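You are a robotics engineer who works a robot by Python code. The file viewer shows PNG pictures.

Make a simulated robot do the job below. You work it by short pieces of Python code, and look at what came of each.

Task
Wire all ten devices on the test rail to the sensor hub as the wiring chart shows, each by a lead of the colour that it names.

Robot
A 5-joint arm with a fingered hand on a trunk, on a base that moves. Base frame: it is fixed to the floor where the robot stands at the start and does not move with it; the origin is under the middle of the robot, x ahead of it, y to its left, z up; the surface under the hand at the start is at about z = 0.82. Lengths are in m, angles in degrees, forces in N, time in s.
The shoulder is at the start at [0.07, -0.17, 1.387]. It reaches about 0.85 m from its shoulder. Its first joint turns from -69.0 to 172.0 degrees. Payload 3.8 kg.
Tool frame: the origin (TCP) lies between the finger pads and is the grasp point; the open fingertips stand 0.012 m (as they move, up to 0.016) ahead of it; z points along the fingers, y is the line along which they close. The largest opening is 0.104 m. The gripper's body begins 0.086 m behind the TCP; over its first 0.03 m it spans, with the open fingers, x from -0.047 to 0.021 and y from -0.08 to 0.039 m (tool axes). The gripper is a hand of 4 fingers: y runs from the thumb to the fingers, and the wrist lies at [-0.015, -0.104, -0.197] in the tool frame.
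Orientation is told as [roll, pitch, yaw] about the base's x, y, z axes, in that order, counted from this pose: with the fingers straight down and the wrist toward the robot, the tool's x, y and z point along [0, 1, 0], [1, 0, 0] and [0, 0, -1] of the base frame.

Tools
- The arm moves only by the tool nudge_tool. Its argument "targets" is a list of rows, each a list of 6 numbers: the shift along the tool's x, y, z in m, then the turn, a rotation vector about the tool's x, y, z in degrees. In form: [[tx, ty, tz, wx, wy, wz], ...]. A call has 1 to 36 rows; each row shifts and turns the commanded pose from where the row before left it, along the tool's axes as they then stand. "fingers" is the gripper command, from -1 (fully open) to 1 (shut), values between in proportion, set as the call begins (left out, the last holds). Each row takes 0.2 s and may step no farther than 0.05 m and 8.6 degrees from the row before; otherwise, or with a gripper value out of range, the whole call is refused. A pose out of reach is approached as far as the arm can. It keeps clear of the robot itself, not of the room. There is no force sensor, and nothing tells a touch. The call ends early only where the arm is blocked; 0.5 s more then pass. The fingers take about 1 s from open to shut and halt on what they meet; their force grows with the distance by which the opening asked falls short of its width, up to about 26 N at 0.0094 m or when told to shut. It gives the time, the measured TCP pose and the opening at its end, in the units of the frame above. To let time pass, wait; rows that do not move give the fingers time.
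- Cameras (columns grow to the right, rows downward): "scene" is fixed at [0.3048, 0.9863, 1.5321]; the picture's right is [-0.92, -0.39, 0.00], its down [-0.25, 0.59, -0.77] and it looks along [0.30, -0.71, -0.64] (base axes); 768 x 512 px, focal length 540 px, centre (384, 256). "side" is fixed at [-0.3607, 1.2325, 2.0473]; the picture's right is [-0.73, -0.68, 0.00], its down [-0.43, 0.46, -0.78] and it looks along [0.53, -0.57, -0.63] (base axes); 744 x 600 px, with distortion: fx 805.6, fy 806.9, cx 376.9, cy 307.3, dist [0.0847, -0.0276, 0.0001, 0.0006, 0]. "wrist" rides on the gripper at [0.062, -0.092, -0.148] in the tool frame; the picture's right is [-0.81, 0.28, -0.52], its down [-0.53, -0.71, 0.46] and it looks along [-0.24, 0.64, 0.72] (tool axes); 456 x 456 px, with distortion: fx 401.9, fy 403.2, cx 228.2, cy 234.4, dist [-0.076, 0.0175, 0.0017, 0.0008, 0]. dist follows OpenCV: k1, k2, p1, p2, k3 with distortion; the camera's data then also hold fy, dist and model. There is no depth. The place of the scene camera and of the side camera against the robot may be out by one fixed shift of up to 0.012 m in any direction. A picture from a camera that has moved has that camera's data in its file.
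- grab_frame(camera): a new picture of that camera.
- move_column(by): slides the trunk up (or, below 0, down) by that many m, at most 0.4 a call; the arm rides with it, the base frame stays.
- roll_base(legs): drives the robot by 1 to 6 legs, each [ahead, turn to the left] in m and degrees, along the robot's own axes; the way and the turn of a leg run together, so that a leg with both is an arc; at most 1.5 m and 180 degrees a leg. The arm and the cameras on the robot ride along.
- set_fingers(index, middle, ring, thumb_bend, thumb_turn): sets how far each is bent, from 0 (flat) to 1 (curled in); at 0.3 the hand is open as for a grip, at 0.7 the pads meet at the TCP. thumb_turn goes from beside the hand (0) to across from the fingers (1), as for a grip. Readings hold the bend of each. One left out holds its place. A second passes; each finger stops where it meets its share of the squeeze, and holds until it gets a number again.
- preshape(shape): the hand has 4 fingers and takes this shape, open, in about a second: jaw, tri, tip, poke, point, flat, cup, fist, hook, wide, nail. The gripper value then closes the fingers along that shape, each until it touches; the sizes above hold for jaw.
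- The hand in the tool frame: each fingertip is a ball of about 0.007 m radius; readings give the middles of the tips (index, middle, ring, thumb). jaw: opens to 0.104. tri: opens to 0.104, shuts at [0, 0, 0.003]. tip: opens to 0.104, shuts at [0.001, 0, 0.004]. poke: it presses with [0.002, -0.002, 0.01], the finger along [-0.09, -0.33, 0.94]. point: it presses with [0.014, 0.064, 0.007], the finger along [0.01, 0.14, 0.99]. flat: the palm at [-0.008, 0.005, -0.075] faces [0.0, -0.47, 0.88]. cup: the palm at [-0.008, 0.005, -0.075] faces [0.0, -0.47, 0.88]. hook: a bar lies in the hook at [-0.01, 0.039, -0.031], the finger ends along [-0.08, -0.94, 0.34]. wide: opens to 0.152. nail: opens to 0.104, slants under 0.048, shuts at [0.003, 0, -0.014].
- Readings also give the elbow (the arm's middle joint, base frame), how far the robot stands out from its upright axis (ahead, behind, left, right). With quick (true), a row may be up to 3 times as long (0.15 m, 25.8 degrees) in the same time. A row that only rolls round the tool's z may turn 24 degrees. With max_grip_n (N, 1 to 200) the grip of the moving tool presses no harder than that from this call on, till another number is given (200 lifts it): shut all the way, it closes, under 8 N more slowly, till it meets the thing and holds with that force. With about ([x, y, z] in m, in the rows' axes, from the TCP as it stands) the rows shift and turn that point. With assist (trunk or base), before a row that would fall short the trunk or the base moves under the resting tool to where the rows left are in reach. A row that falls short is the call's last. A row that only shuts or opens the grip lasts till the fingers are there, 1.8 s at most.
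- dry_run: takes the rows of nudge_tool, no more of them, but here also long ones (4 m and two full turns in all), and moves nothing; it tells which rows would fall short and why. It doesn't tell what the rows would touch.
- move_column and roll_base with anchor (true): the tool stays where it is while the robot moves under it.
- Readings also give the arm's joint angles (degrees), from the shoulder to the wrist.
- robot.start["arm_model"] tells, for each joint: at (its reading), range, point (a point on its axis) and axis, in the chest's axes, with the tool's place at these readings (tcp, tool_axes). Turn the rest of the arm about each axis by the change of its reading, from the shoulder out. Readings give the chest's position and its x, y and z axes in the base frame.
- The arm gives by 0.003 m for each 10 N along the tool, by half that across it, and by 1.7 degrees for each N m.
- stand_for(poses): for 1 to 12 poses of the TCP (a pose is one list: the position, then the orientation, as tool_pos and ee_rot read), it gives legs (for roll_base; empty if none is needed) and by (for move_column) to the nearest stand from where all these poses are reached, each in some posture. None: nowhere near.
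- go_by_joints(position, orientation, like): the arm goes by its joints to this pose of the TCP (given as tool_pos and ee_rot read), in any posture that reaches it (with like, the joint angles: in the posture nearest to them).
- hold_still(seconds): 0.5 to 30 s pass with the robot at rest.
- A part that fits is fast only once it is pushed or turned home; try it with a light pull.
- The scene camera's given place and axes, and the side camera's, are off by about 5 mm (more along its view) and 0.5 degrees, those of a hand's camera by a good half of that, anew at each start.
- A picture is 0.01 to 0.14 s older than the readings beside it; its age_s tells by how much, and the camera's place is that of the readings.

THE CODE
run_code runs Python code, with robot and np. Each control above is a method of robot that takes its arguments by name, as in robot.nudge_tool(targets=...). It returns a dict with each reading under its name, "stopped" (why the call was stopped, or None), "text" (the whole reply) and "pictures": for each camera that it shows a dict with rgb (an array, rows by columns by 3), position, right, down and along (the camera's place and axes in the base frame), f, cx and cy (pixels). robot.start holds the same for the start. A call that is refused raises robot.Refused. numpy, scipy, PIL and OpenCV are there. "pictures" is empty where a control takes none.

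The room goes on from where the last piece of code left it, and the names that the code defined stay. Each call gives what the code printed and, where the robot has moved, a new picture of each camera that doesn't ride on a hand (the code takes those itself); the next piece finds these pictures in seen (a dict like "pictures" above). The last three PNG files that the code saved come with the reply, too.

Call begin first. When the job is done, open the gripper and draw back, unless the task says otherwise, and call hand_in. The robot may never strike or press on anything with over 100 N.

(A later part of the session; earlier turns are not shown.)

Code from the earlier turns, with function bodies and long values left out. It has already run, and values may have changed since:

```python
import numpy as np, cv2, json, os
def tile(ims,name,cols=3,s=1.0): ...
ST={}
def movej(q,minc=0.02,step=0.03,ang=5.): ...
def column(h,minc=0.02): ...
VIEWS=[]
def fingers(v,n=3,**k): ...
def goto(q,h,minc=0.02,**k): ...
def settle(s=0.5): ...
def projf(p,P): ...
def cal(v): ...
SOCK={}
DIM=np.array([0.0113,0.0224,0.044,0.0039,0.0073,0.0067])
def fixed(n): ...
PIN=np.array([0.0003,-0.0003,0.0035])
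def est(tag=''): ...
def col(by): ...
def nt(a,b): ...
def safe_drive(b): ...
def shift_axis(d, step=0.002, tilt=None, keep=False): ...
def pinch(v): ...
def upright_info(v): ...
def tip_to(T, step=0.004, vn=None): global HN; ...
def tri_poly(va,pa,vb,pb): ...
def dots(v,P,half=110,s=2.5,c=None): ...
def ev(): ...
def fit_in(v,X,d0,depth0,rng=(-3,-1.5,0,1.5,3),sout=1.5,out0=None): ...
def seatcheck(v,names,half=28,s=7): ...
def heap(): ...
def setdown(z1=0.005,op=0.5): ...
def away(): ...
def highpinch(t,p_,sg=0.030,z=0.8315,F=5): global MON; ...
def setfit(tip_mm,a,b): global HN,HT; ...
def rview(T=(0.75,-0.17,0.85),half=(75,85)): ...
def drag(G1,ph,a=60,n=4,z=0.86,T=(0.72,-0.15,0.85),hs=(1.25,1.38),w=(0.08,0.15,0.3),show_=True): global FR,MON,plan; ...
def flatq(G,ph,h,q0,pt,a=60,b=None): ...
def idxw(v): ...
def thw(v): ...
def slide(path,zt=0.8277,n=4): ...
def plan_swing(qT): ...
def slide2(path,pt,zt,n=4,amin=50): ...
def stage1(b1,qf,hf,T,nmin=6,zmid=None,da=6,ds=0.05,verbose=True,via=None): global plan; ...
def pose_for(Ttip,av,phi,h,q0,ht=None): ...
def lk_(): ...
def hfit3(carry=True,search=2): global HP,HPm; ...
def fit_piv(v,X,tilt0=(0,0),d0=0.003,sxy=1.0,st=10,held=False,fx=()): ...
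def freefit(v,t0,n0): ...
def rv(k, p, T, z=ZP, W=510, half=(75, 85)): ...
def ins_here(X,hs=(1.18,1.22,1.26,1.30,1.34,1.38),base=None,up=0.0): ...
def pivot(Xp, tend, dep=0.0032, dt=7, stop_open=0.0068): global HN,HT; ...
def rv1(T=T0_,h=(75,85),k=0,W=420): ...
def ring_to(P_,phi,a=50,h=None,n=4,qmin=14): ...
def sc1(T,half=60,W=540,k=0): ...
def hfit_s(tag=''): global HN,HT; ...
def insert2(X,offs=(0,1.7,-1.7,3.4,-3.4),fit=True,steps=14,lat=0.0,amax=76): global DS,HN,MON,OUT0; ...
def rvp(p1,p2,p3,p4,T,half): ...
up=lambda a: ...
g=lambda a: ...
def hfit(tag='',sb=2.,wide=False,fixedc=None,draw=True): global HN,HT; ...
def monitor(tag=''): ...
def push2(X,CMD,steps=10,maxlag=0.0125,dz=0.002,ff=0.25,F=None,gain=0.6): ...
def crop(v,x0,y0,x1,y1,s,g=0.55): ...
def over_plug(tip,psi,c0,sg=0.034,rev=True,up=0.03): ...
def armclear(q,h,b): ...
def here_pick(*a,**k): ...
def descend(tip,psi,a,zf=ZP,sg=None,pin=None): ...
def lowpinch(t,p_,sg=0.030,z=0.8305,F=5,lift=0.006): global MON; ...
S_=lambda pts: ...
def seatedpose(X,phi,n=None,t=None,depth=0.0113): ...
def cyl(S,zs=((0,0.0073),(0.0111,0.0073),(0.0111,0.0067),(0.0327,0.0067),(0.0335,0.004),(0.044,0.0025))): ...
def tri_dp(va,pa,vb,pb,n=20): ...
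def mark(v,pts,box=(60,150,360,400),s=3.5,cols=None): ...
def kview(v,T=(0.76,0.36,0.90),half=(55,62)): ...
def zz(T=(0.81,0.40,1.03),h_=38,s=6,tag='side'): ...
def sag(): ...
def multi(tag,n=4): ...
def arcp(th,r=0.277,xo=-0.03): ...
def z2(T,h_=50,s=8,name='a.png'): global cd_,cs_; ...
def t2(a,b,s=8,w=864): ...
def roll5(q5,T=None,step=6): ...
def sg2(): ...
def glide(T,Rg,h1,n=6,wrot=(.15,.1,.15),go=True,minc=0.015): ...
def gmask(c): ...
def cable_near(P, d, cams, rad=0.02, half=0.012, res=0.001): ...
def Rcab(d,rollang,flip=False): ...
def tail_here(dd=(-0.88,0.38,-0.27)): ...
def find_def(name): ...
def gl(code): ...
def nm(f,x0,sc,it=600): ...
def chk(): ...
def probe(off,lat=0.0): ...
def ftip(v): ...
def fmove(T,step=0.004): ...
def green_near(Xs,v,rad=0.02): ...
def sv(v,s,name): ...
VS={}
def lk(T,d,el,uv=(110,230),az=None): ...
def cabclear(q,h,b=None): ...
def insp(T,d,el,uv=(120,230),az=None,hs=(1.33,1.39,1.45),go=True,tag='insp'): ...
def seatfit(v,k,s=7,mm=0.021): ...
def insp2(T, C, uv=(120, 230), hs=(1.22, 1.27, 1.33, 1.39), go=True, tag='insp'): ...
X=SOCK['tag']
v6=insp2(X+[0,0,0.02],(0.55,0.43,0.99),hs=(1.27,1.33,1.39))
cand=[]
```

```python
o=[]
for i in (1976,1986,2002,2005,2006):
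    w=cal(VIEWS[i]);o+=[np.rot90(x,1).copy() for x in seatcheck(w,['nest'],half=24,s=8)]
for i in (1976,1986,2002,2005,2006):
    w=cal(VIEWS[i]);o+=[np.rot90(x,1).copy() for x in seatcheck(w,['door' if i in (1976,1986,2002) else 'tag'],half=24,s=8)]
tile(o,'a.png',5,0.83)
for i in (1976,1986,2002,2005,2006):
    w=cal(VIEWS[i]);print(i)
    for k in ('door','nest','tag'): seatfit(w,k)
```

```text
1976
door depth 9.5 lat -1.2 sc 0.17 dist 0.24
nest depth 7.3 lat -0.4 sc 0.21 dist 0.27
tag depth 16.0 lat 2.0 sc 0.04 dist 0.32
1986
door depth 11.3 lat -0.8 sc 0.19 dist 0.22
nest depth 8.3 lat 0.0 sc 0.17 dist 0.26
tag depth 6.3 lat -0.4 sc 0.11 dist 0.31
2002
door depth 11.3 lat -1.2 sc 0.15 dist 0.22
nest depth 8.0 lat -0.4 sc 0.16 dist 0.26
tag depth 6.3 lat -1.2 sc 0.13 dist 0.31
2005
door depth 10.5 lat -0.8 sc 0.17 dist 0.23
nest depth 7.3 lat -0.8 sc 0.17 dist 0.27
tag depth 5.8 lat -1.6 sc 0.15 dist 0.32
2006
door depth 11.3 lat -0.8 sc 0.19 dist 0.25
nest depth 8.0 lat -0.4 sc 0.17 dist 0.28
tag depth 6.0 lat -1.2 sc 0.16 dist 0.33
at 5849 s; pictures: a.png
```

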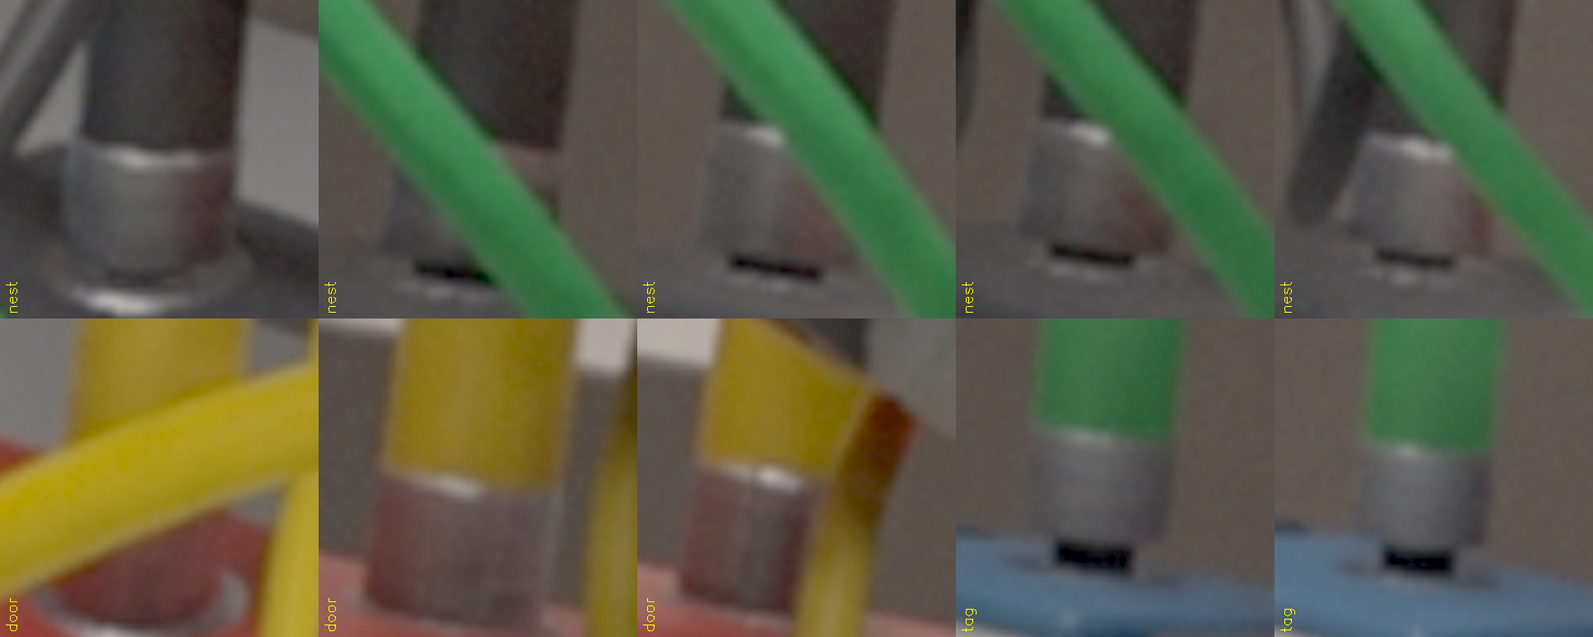

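```python
print(DIM)
Tk=np.array([0.81,0.41,0.94]);z2(Tk,48,8,'a.png')
v8=est('high');VS['l2']=v8;print(v8['position'])
cv2.imwrite('b.png',cv2.cvtColor(crop(v8,0,0,300,456,3.0),cv2.COLOR_RGB2BGR))
w=cal(VIEWS[2006]);cv2.imwrite('c.png',cv2.cvtColor(crop(w,20,0,420,260,3.5),cv2.COLOR_RGB2BGR))
```

```text
[0.0113 0.0224 0.044  0.0039 0.0073 0.0067]
org [193.2996 202.3358] [195.9533 254.2773]
[0.5886 0.3626 1.085 ]
at 5849 s; pictures: a.png, b.png, c.png
```

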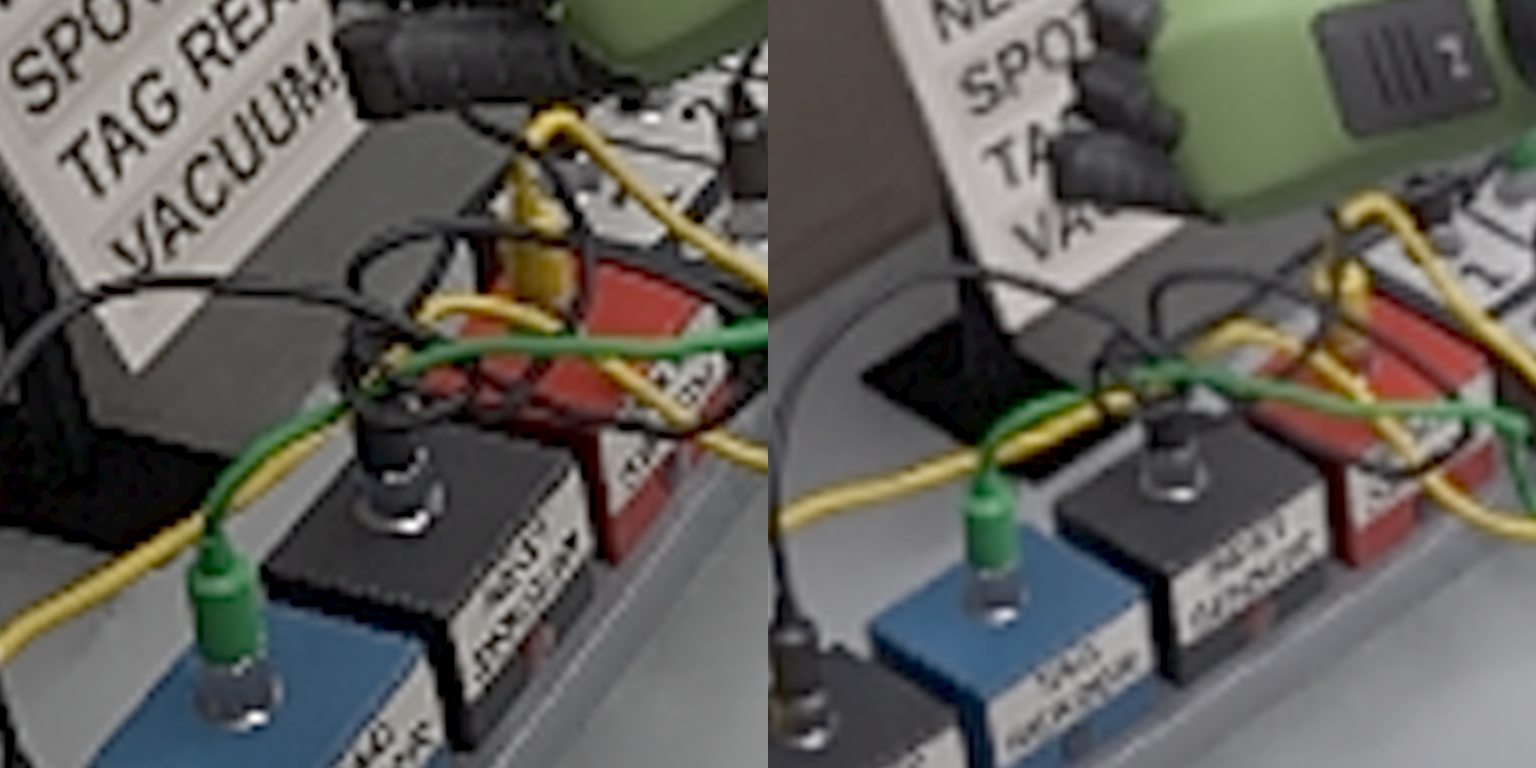

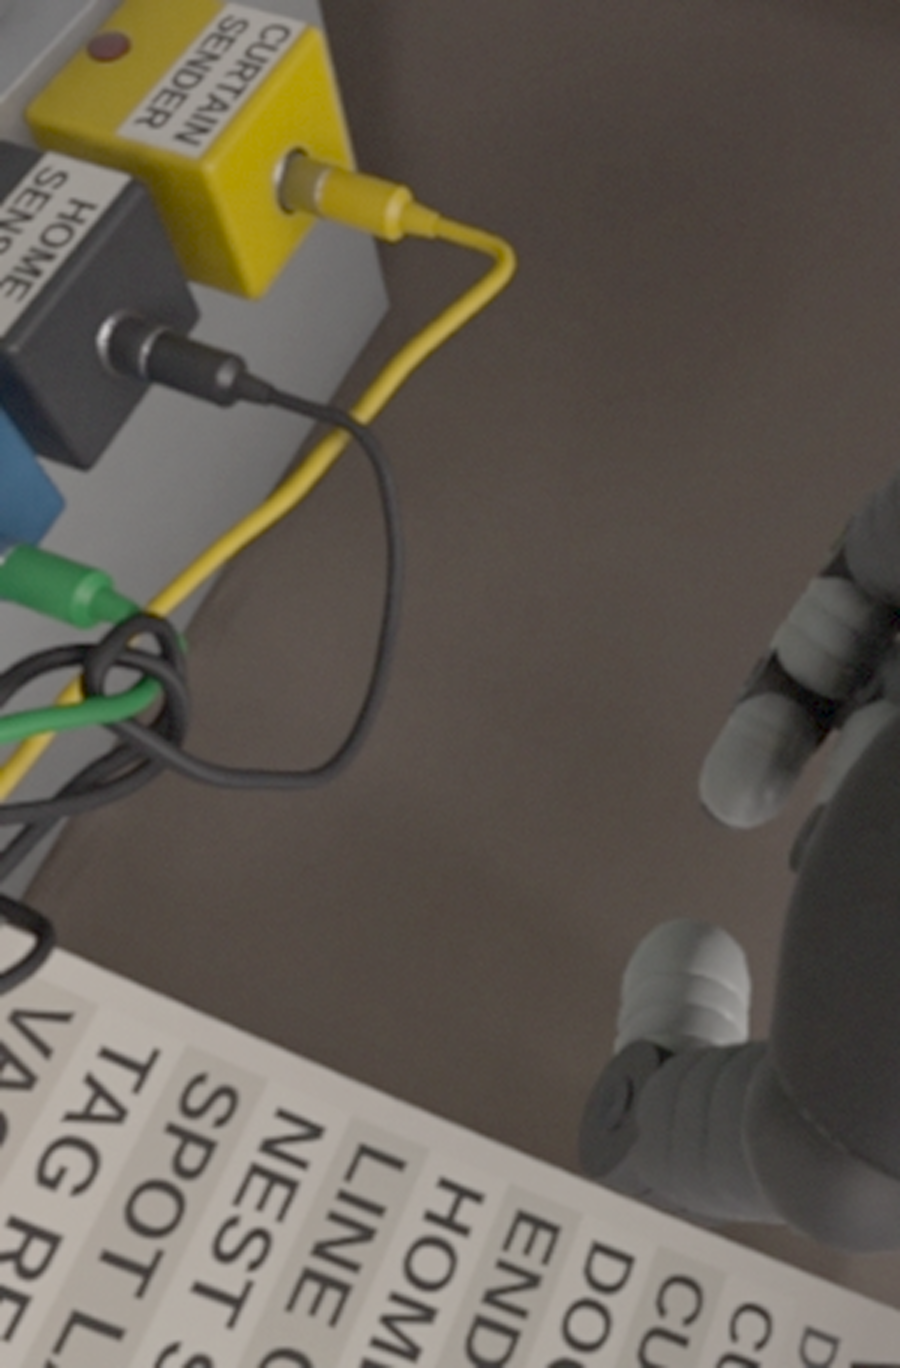

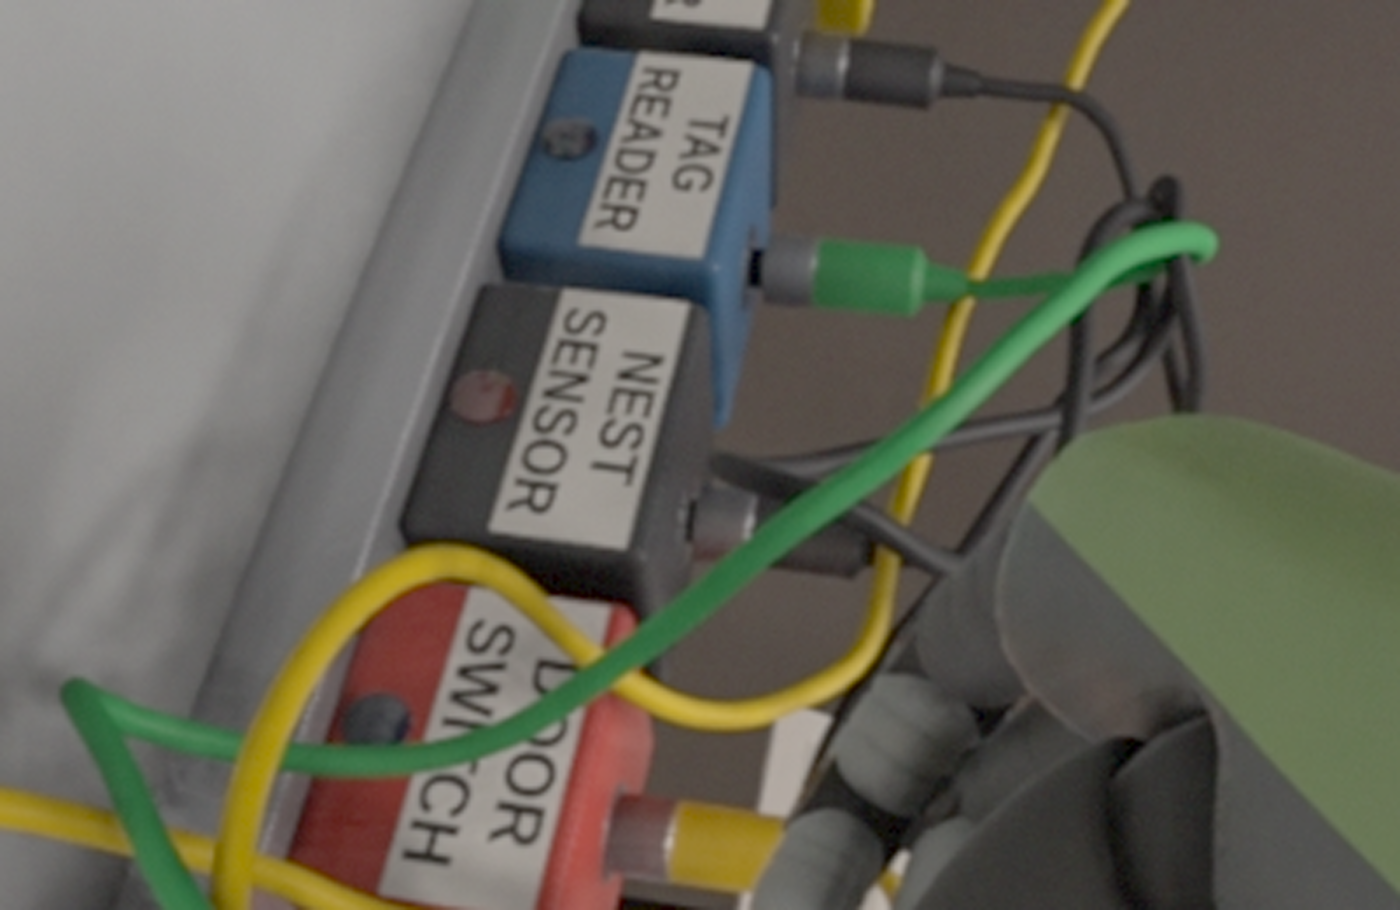

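```python
c_=fixed('scene');R6=lambda L:[(320-Y/3,X_/3) for X_,Y in L];SC=lambda L:[(193.2996+x/8,202.3358+y/8) for x,y in L]
print('G1');Ya=tri_poly(v6,R6([(760,450),(790,400),(875,360),(915,410),(960,500),(1010,600),(1060,670),(1130,765),(1200,860),(1260,950)]),c_,SC([(215,530),(225,490),(260,450),(350,400),(430,360),(520,345),(620,350),(760,335)]))
w=cal(VIEWS[2006]);W6=lambda L:[(20+x/3.5,y/3.5) for x,y in L]
print('G1 b');Yb=tri_poly(w,W6([(1210,245),(1100,275),(1000,365),(880,470),(760,555),(620,665),(450,755),(250,750)]),c_,SC([(350,400),(430,360),(520,345),(620,350),(760,335),(830,340)]))
print('nest lead loop');Yc=tri_poly(w,W6([(720,468),(830,500),(950,565)]),c_,SC([(352,290),(375,250),(450,230),(560,240),(660,275),(750,320),(760,380),(700,428),(600,420),(500,390),(440,350)]))
```

```text
G1
[170. 253.] [0.8182 0.4585 0.9383] 0.0 10
[187. 263.] [0.8106 0.453  0.9522] 0.0 52
[200. 292.] [0.777  0.4278 0.971 ] 0.0 124
[183. 305.] [0.7617 0.414  0.9686] 0.0 157
[153. 320.] [0.7566 0.4017 0.9602] 0.0 174
[120. 337.] [0.8116 0.399  0.9353] 0.1 112
[ 97. 353.] [0.8181 0.3868 0.9259] 0.1 117
[ 65. 377.] [0.7934 0.3686 0.9246] 0.0 163
[ 33. 400.] [0.8191 0.3527 0.9058] 0.3 149
[  3. 420.] [0.8321 0.3371 0.8906] 0.7 149
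G1 b
[366.  70.] [0.7786 0.4298 0.9726] 0.9 29
[334.  79.] [0.7498 0.3833 0.9503] 0.0 103
[306. 104.] [0.7548 0.3682 0.9382] 0.0 108
[271. 134.] [0.7574 0.3486 0.9241] 0.0 117
[237. 159.] [0.7565 0.3308 0.9107] 0.0 137
[197. 190.] [0.7607 0.3135 0.8958] 0.1 149
[149. 216.] [0.7698 0.2995 0.8782] 3.6 149
[ 91. 214.] [0.7721 0.2911 0.8605] 12.9 149
nest lead loop
[226. 134.] [0.7675 0.3539 0.9009] 0.0 203
[257. 143.] [0.7599 0.3443 0.9181] 0.1 161
[291. 161.] [0.7769 0.3498 0.9358] 0.1 122
at 5849 s; pictures: none, as the robot has not moved
```

```python
print('PIN',PIN)
for i in (2000,2001,2002):
    w=cal(VIEWS[i]);m=w['Pm']+w['Rm']@((np.array(w['tips'][0])+np.array(w['tips'][3]))/2);f_=w['Rm'][:2,2]/np.linalg.norm(w['Rm'][:2,2]);d=(m-SOCK[6])*1000
    print(i,np.round(d,1),'along %.1f lat %.1f'%(d[:2]@f_,d[:2]@np.array([-f_[1],f_[0]])),np.round(np.array(w['tips'])[[0,3]]*1000,1).tolist())
```

```text
PIN [ 0.003  -0.0003 -0.0143]
2000 [-1.4 -0.4 25.1] along -1.3 lat -0.7 [[3.2, 10.6, -13.3], [0.0, -13.2, -15.4]]
2001 [-1.6 -0.4 26.7] along -1.4 lat -0.8 [[3.2, 10.6, -13.3], [0.7, -14.1, -14.6]]
2002 [-0.9  1.6 24.9] along -1.3 lat 1.4 [[2.9, 17.5, -14.1], [3.1, -18.0, -14.6]]
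at 5849 s; pictures: none, as the robot has not moved
```

```python
X=SOCK['tag'];HN=nt(60,0);HT=PIN+0.0355*HN;HT0,HN0=HT.copy(),HN.copy();print(HT,HN)
fingers(0.5,4);print(ST['r']['opening'])
XT=X-[0,0,0.008];CIs=ins_here(XT,(1.24,1.27,1.30))
CI=CIs[1];ph=np.radians(CI['phi']);fd=np.array([np.cos(ph),np.sin(ph),0])
for bk in (0.03,0.06,0.09,0.12): ins_here(XT-bk*fd,(CI['h'],))
```

```text
[ 0.0337 -0.0003  0.0035] [0.866 0.    0.5  ]
0.0264
h 1.24 [ 14.  32.  92. -46. -36.] phi -19 res 0.0 cond [0.39 0.11] arm clear 0.079
h 1.27 [ 13.  31.  87. -40. -37.] phi -17 res 0.0 cond [0.4 0.1] arm clear 0.103
h 1.30 [ 12.  30.  83. -33. -39.] phi -16 res 0.0 cond [0.42 0.1 ] arm clear 0.128
h 1.27 [  9.  31.  93. -41. -38.] phi -15 res 0.0 cond [0.38 0.1 ] arm clear 0.096
h 1.27 [  6.  29.  99. -43. -39.] phi -12 res 0.0 cond [0.36 0.1 ] arm clear 0.089
h 1.27 [  3.  28. 104. -44. -40.] phi -10 res 0.0 cond [0.35 0.1 ] arm clear 0.081
h 1.27 [  0.  26. 108. -45. -43.] phi -7 res 0.0 cond [0.34 0.1 ] arm clear 0.074
at 5850 s; pictures: scene, side
```

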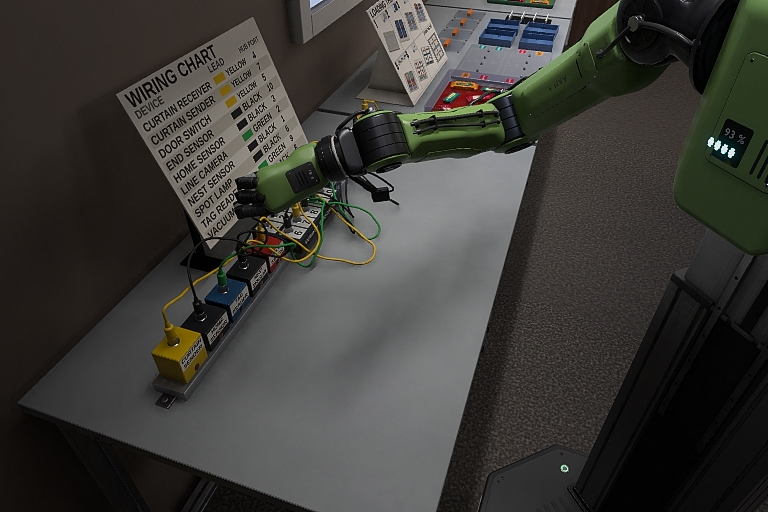

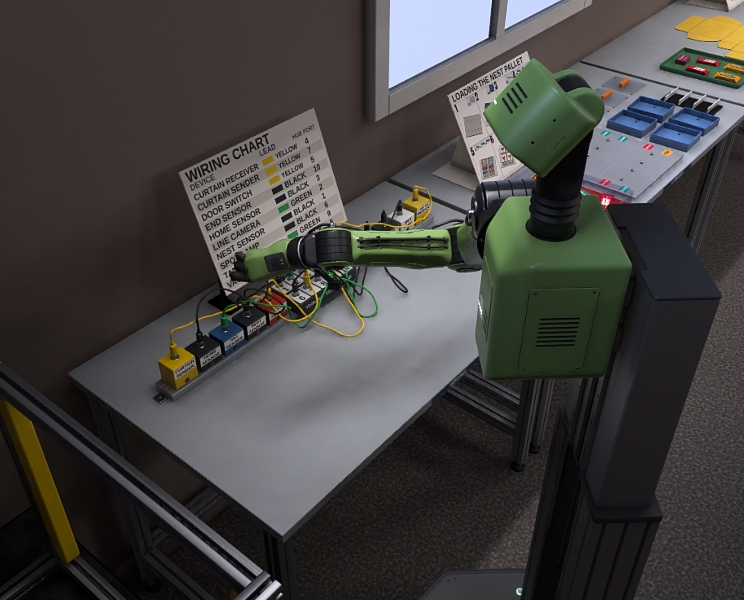

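```python
C0=ins_here(XT-0.11*fd,(1.27,))[0]
column(1.42)
pc=[cabclear(ST['q']+(C0['q']-ST['q'])*s,1.42) for s in np.linspace(0,1,8)];print(np.round(pc,3));assert min(pc)>0.02
movej(C0['q'],0.03);col(1.27+0.004-ST['h']);settle();v=est('pre');upright_info(v)
cv2.imwrite('b.png',cv2.cvtColor(np.rot90(crop(v,0,0,400,456,2.5),1).copy(),cv2.COLOR_RGB2BGR));z2(np.array([0.78,0.45,0.93]),55,7,'c.png')
```

```text
h 1.27 [  1.  26. 107. -44. -42.] phi -8 res 0.0 cond [0.35 0.1 ] arm clear 0.077
[0.159 0.148 0.138 0.129 0.12  0.111 0.104 0.097]
   tip-X [-106.2   34.    -1.8] n [-0. -0. -1.] tilt 0.3 phi -8
org [188.604  218.3686] [183.8456 265.1432]
at 5856 s; pictures: scene, side, b.png, c.png
```

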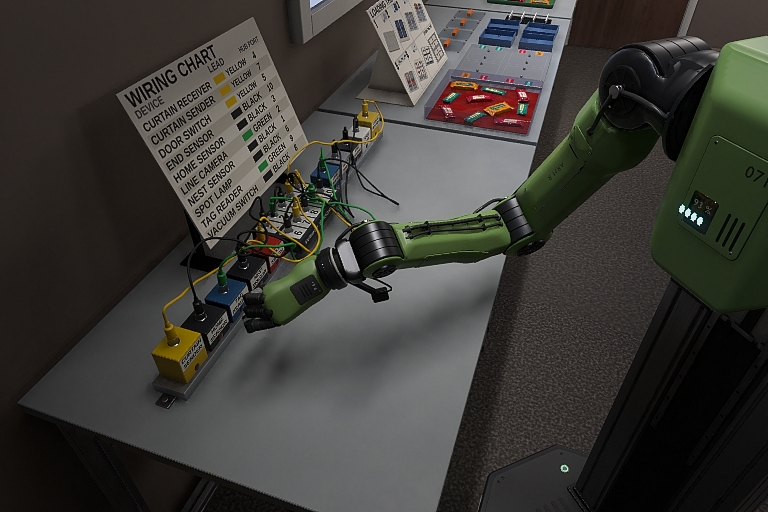

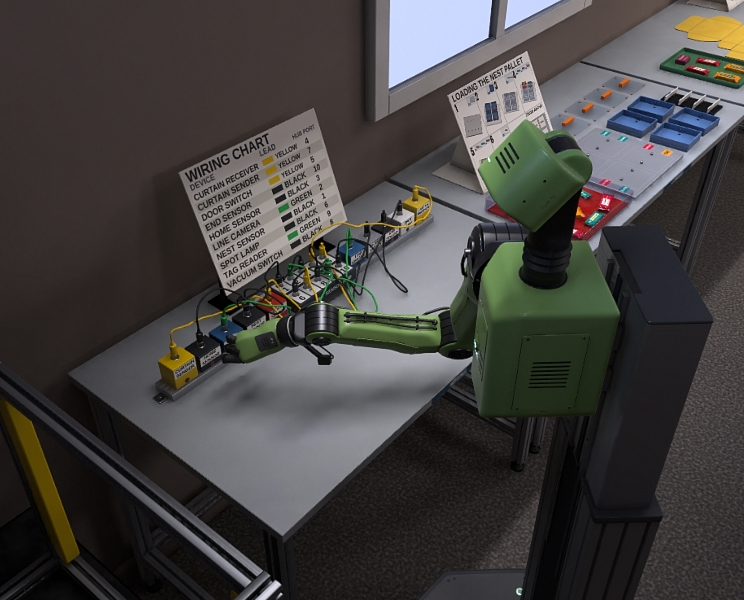

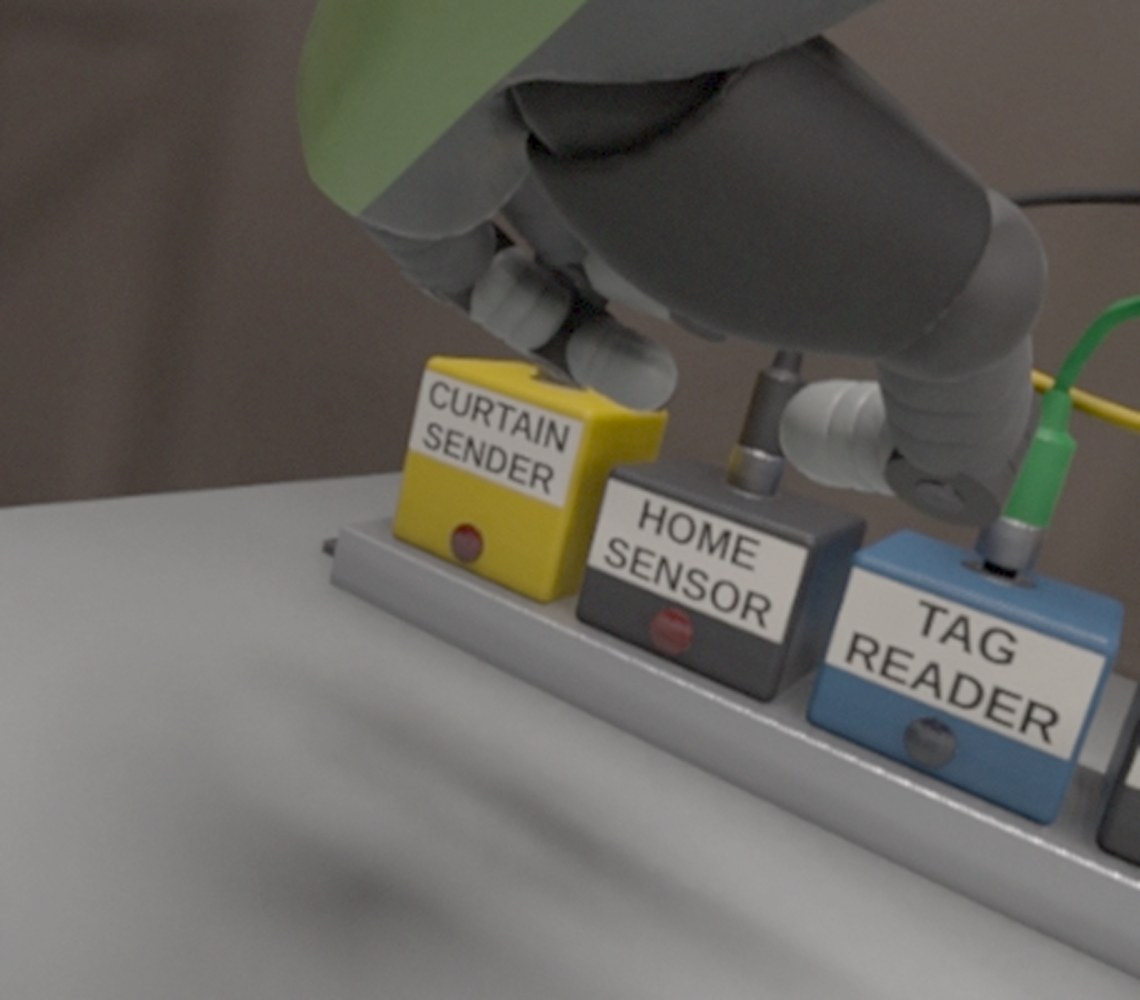

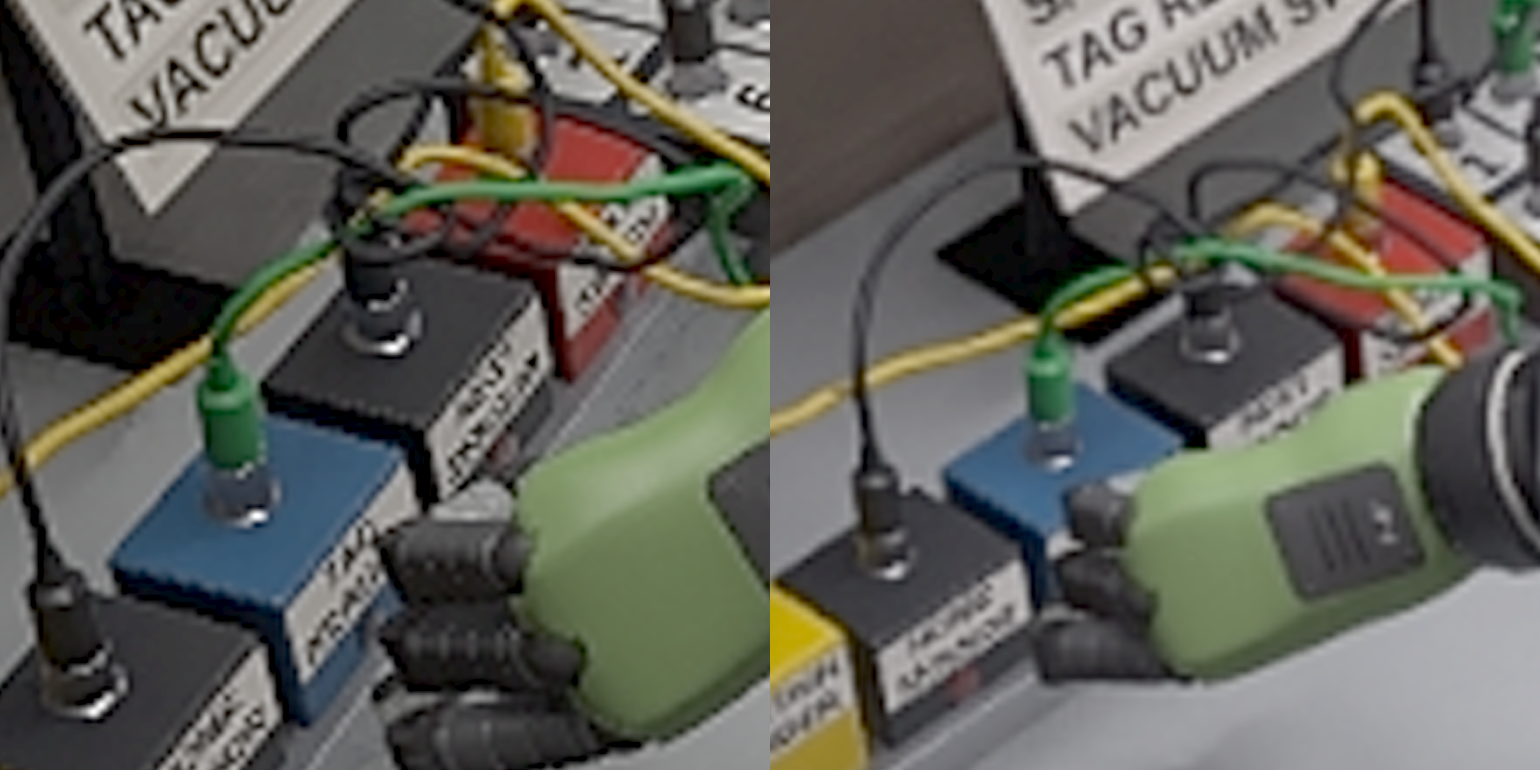

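```python
ims=[]
for bk in (0.055,0.022):
    tip_to(XT-bk*fd+[0,0,0.001],0.006);v=est('adv');upright_info(v);ims.append(np.rot90(crop(v,60,100,400,456,2.2),1).copy())
tile(ims,'b.png',2);z2(np.array([0.79,0.45,0.94]),50,7,'c.png');seatfit(v,'tag');
```

```text
tip-X [-52.9  15.8  -7.6] n [ 0. -0. -1.] tilt 0.2 phi -12
   tip-X [-21.3   7.6  -6.9] n [ 0.    0.01 -1.  ] tilt 0.4 phi -15
org [187.5235 217.3469] [185.4067 264.5368]
tag depth 6.0 lat -0.8 sc 0.17 dist 0.19
at 5860 s; pictures: scene, side, b.png, c.png
```

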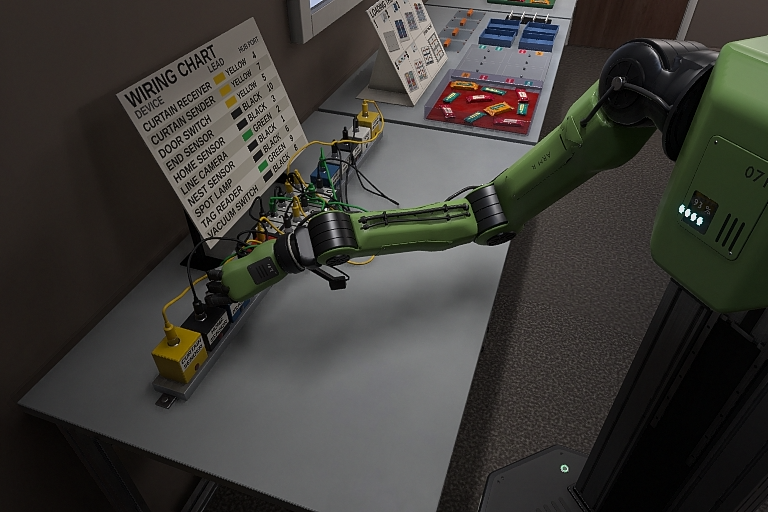

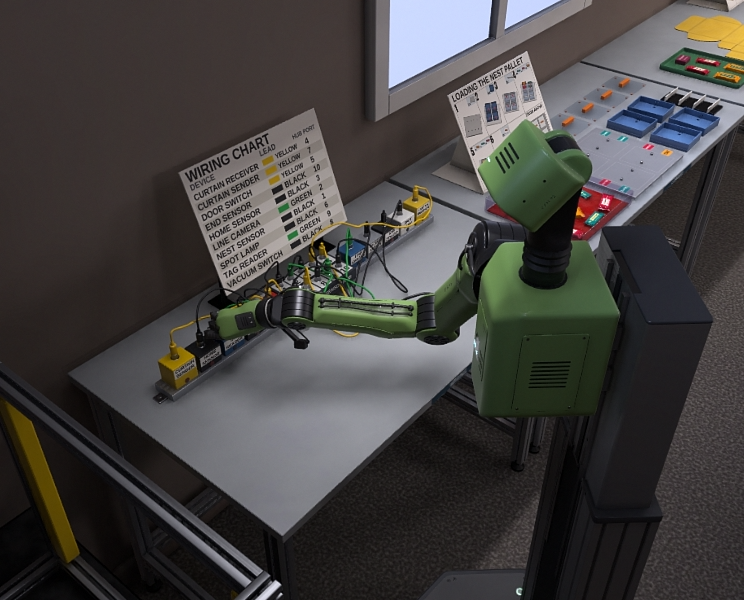

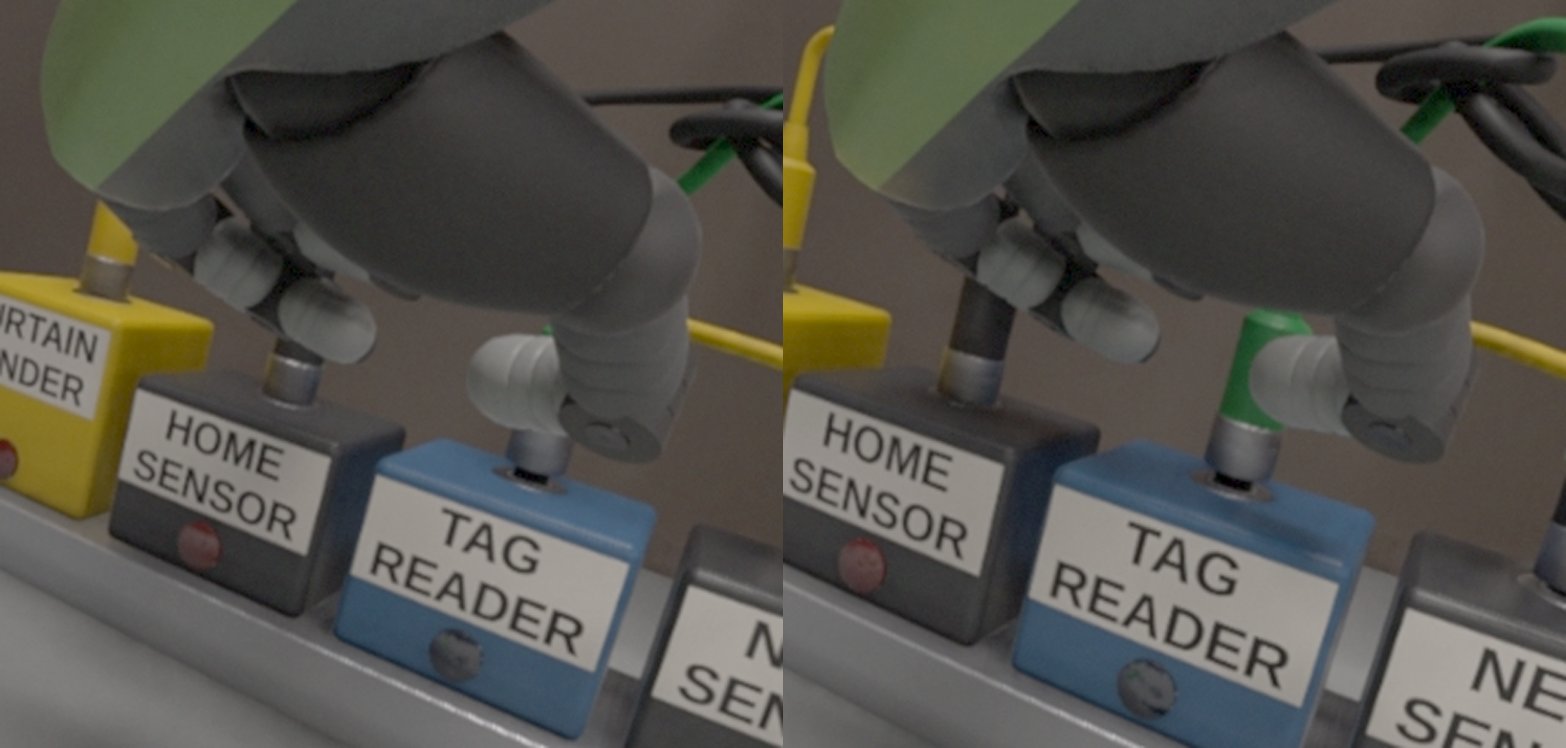

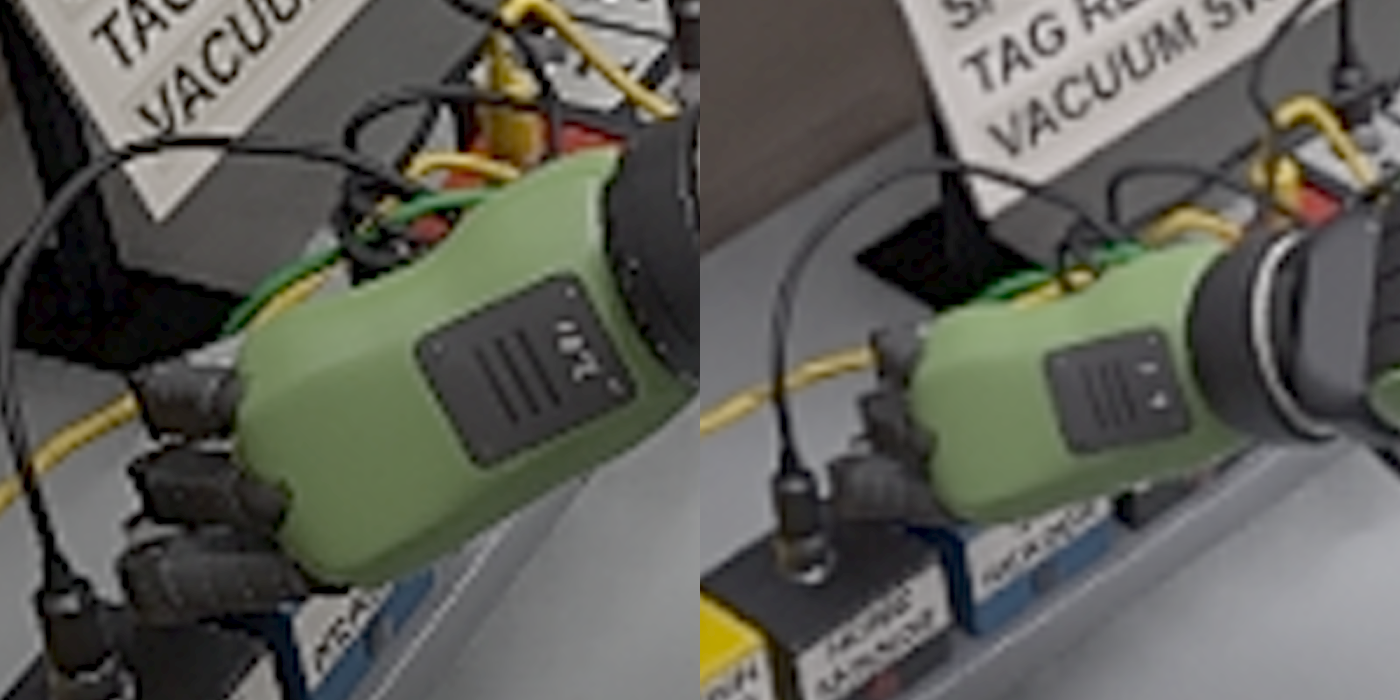

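```python
def centre(v,X):
    f_=v['Rm'][:2,2]/np.linalg.norm(v['Rm'][:2,2]);d=(pinch(v)-X)*1000;print('pinch along %.1f lat %.1f z %.1f'%(d[:2]@f_,d[:2]@np.array([-f_[1],f_[0]]),d[2]),'open',ST['r']['opening']);return np.r_[f_,0],np.r_[-f_[1],f_[0],0],d
tip_to(XT-0.009*fd+[0,0,0.001],0.003);v=est('adv');f_,l_,d=centre(v,X)
e=X-0.001*f_+[0,0,0.0285]-pinch(v);shift_axis(e,0.002);settle();v=est('round');f_,l_,d=centre(v,X)
im=seatfit(v,'tag');tile([cv2.resize(im,(700,700)),cv2.resize(dots(v,pinch(v)),(700,700))],'b.png',2);z2(np.array([0.80,0.47,0.94]),50,7,'c.png')
```

```text
pinch along -8.1 lat -1.5 z 28.3 open 0.0264
pinch along -0.1 lat 0.2 z 29.1 open 0.0263
tag depth 5.8 lat 1.2 sc 0.17 dist 0.18
org [175.3553 223.1862] [175.1087 266.7767]
at 5864 s; pictures: scene, side, b.png, c.png
```

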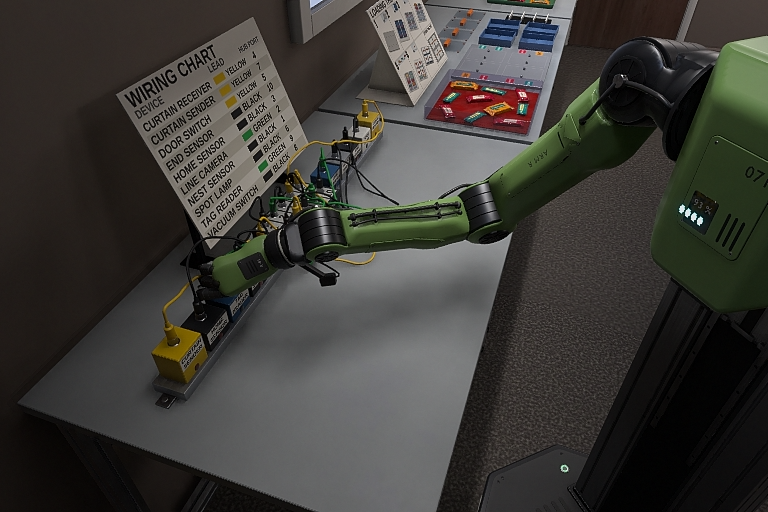

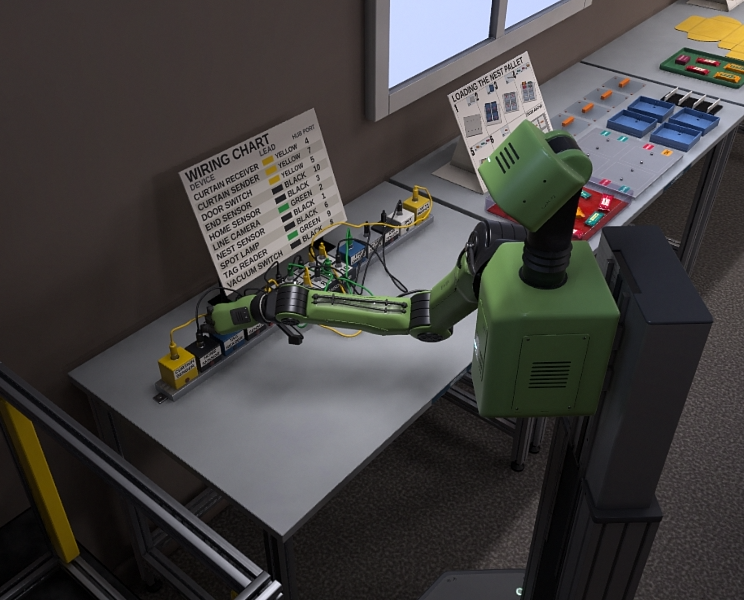

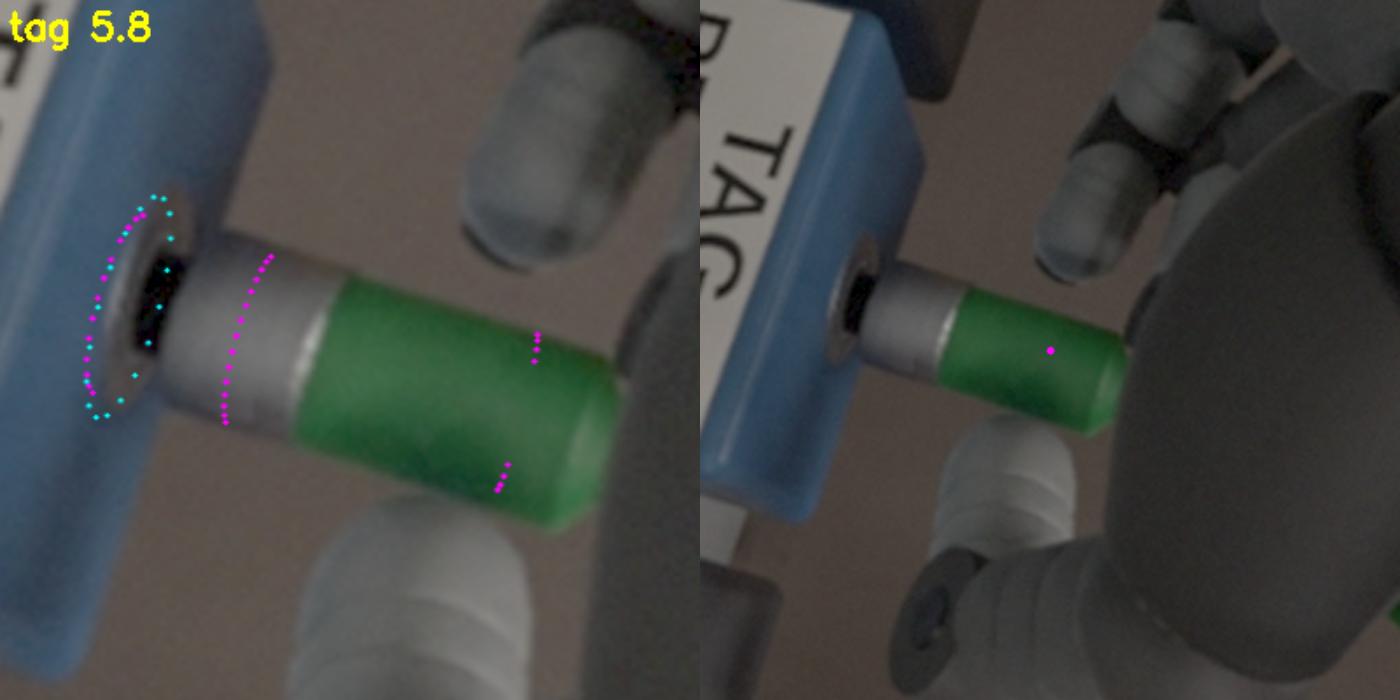

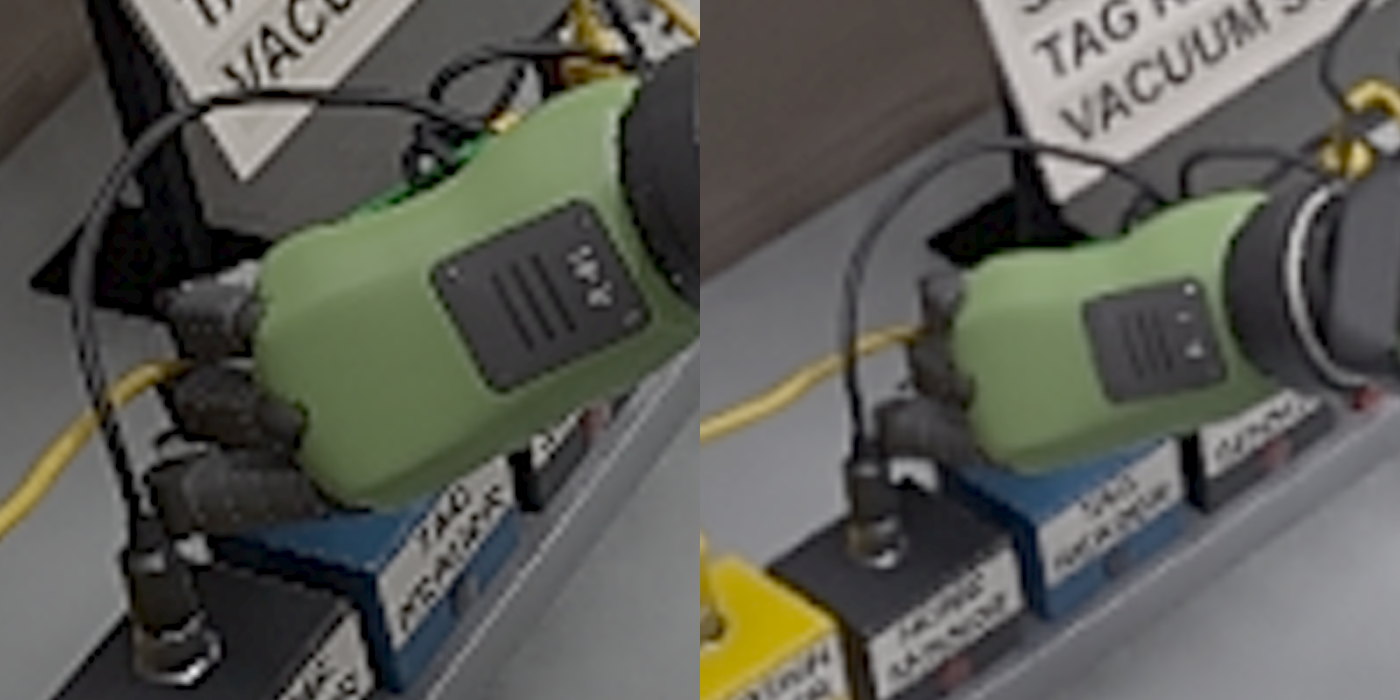

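```python
e=X-0.0021*f_-0.0008*l_+[0,0,0.030]-pinch(v);shift_axis(e,0.002);settle();v=est('round');f_,l_,d=centre(v,X)
MON=[cv2.resize(dots(v,pinch(v)),(560,560))]
P_before=v['Pm'].copy()
fingers(1.0,7,max_grip_n=5);settle();v=est('shut');centre(v,X);print('moved',np.round((v['Pm']-P_before)*1000,1),np.round(np.array(v['tips'])[[0,3]]*1000,1).tolist())
DS=np.array([0,0.0002,0.0005]);OUT0=0.;F=fit_in(v,X,DS,0.007,sout=3);print('depth %.1f'%(F['depth']*1000),np.round(F['tilt'],1),'s %.1f'%(F['s']*1000),F['score'])
MON+=[cv2.resize(dots(v,pinch(v)),(560,560)),cv2.resize(F['im'],(560,560))];tile(MON,'a.png',3,0.9)
```

```text
pinch along -3.1 lat -0.1 z 30.3 open 0.0263
pinch along -4.0 lat -1.2 z 29.3 open 0.0085
moved [-0.4  0.3  0.4] [[3.8, 11.3, -13.4], [3.2, -14.0, -15.1]]
depth 6.1 [-1.3 -2.6] s 35.5 0.18086216398917787
at 5868 s; pictures: scene, side, a.png
```

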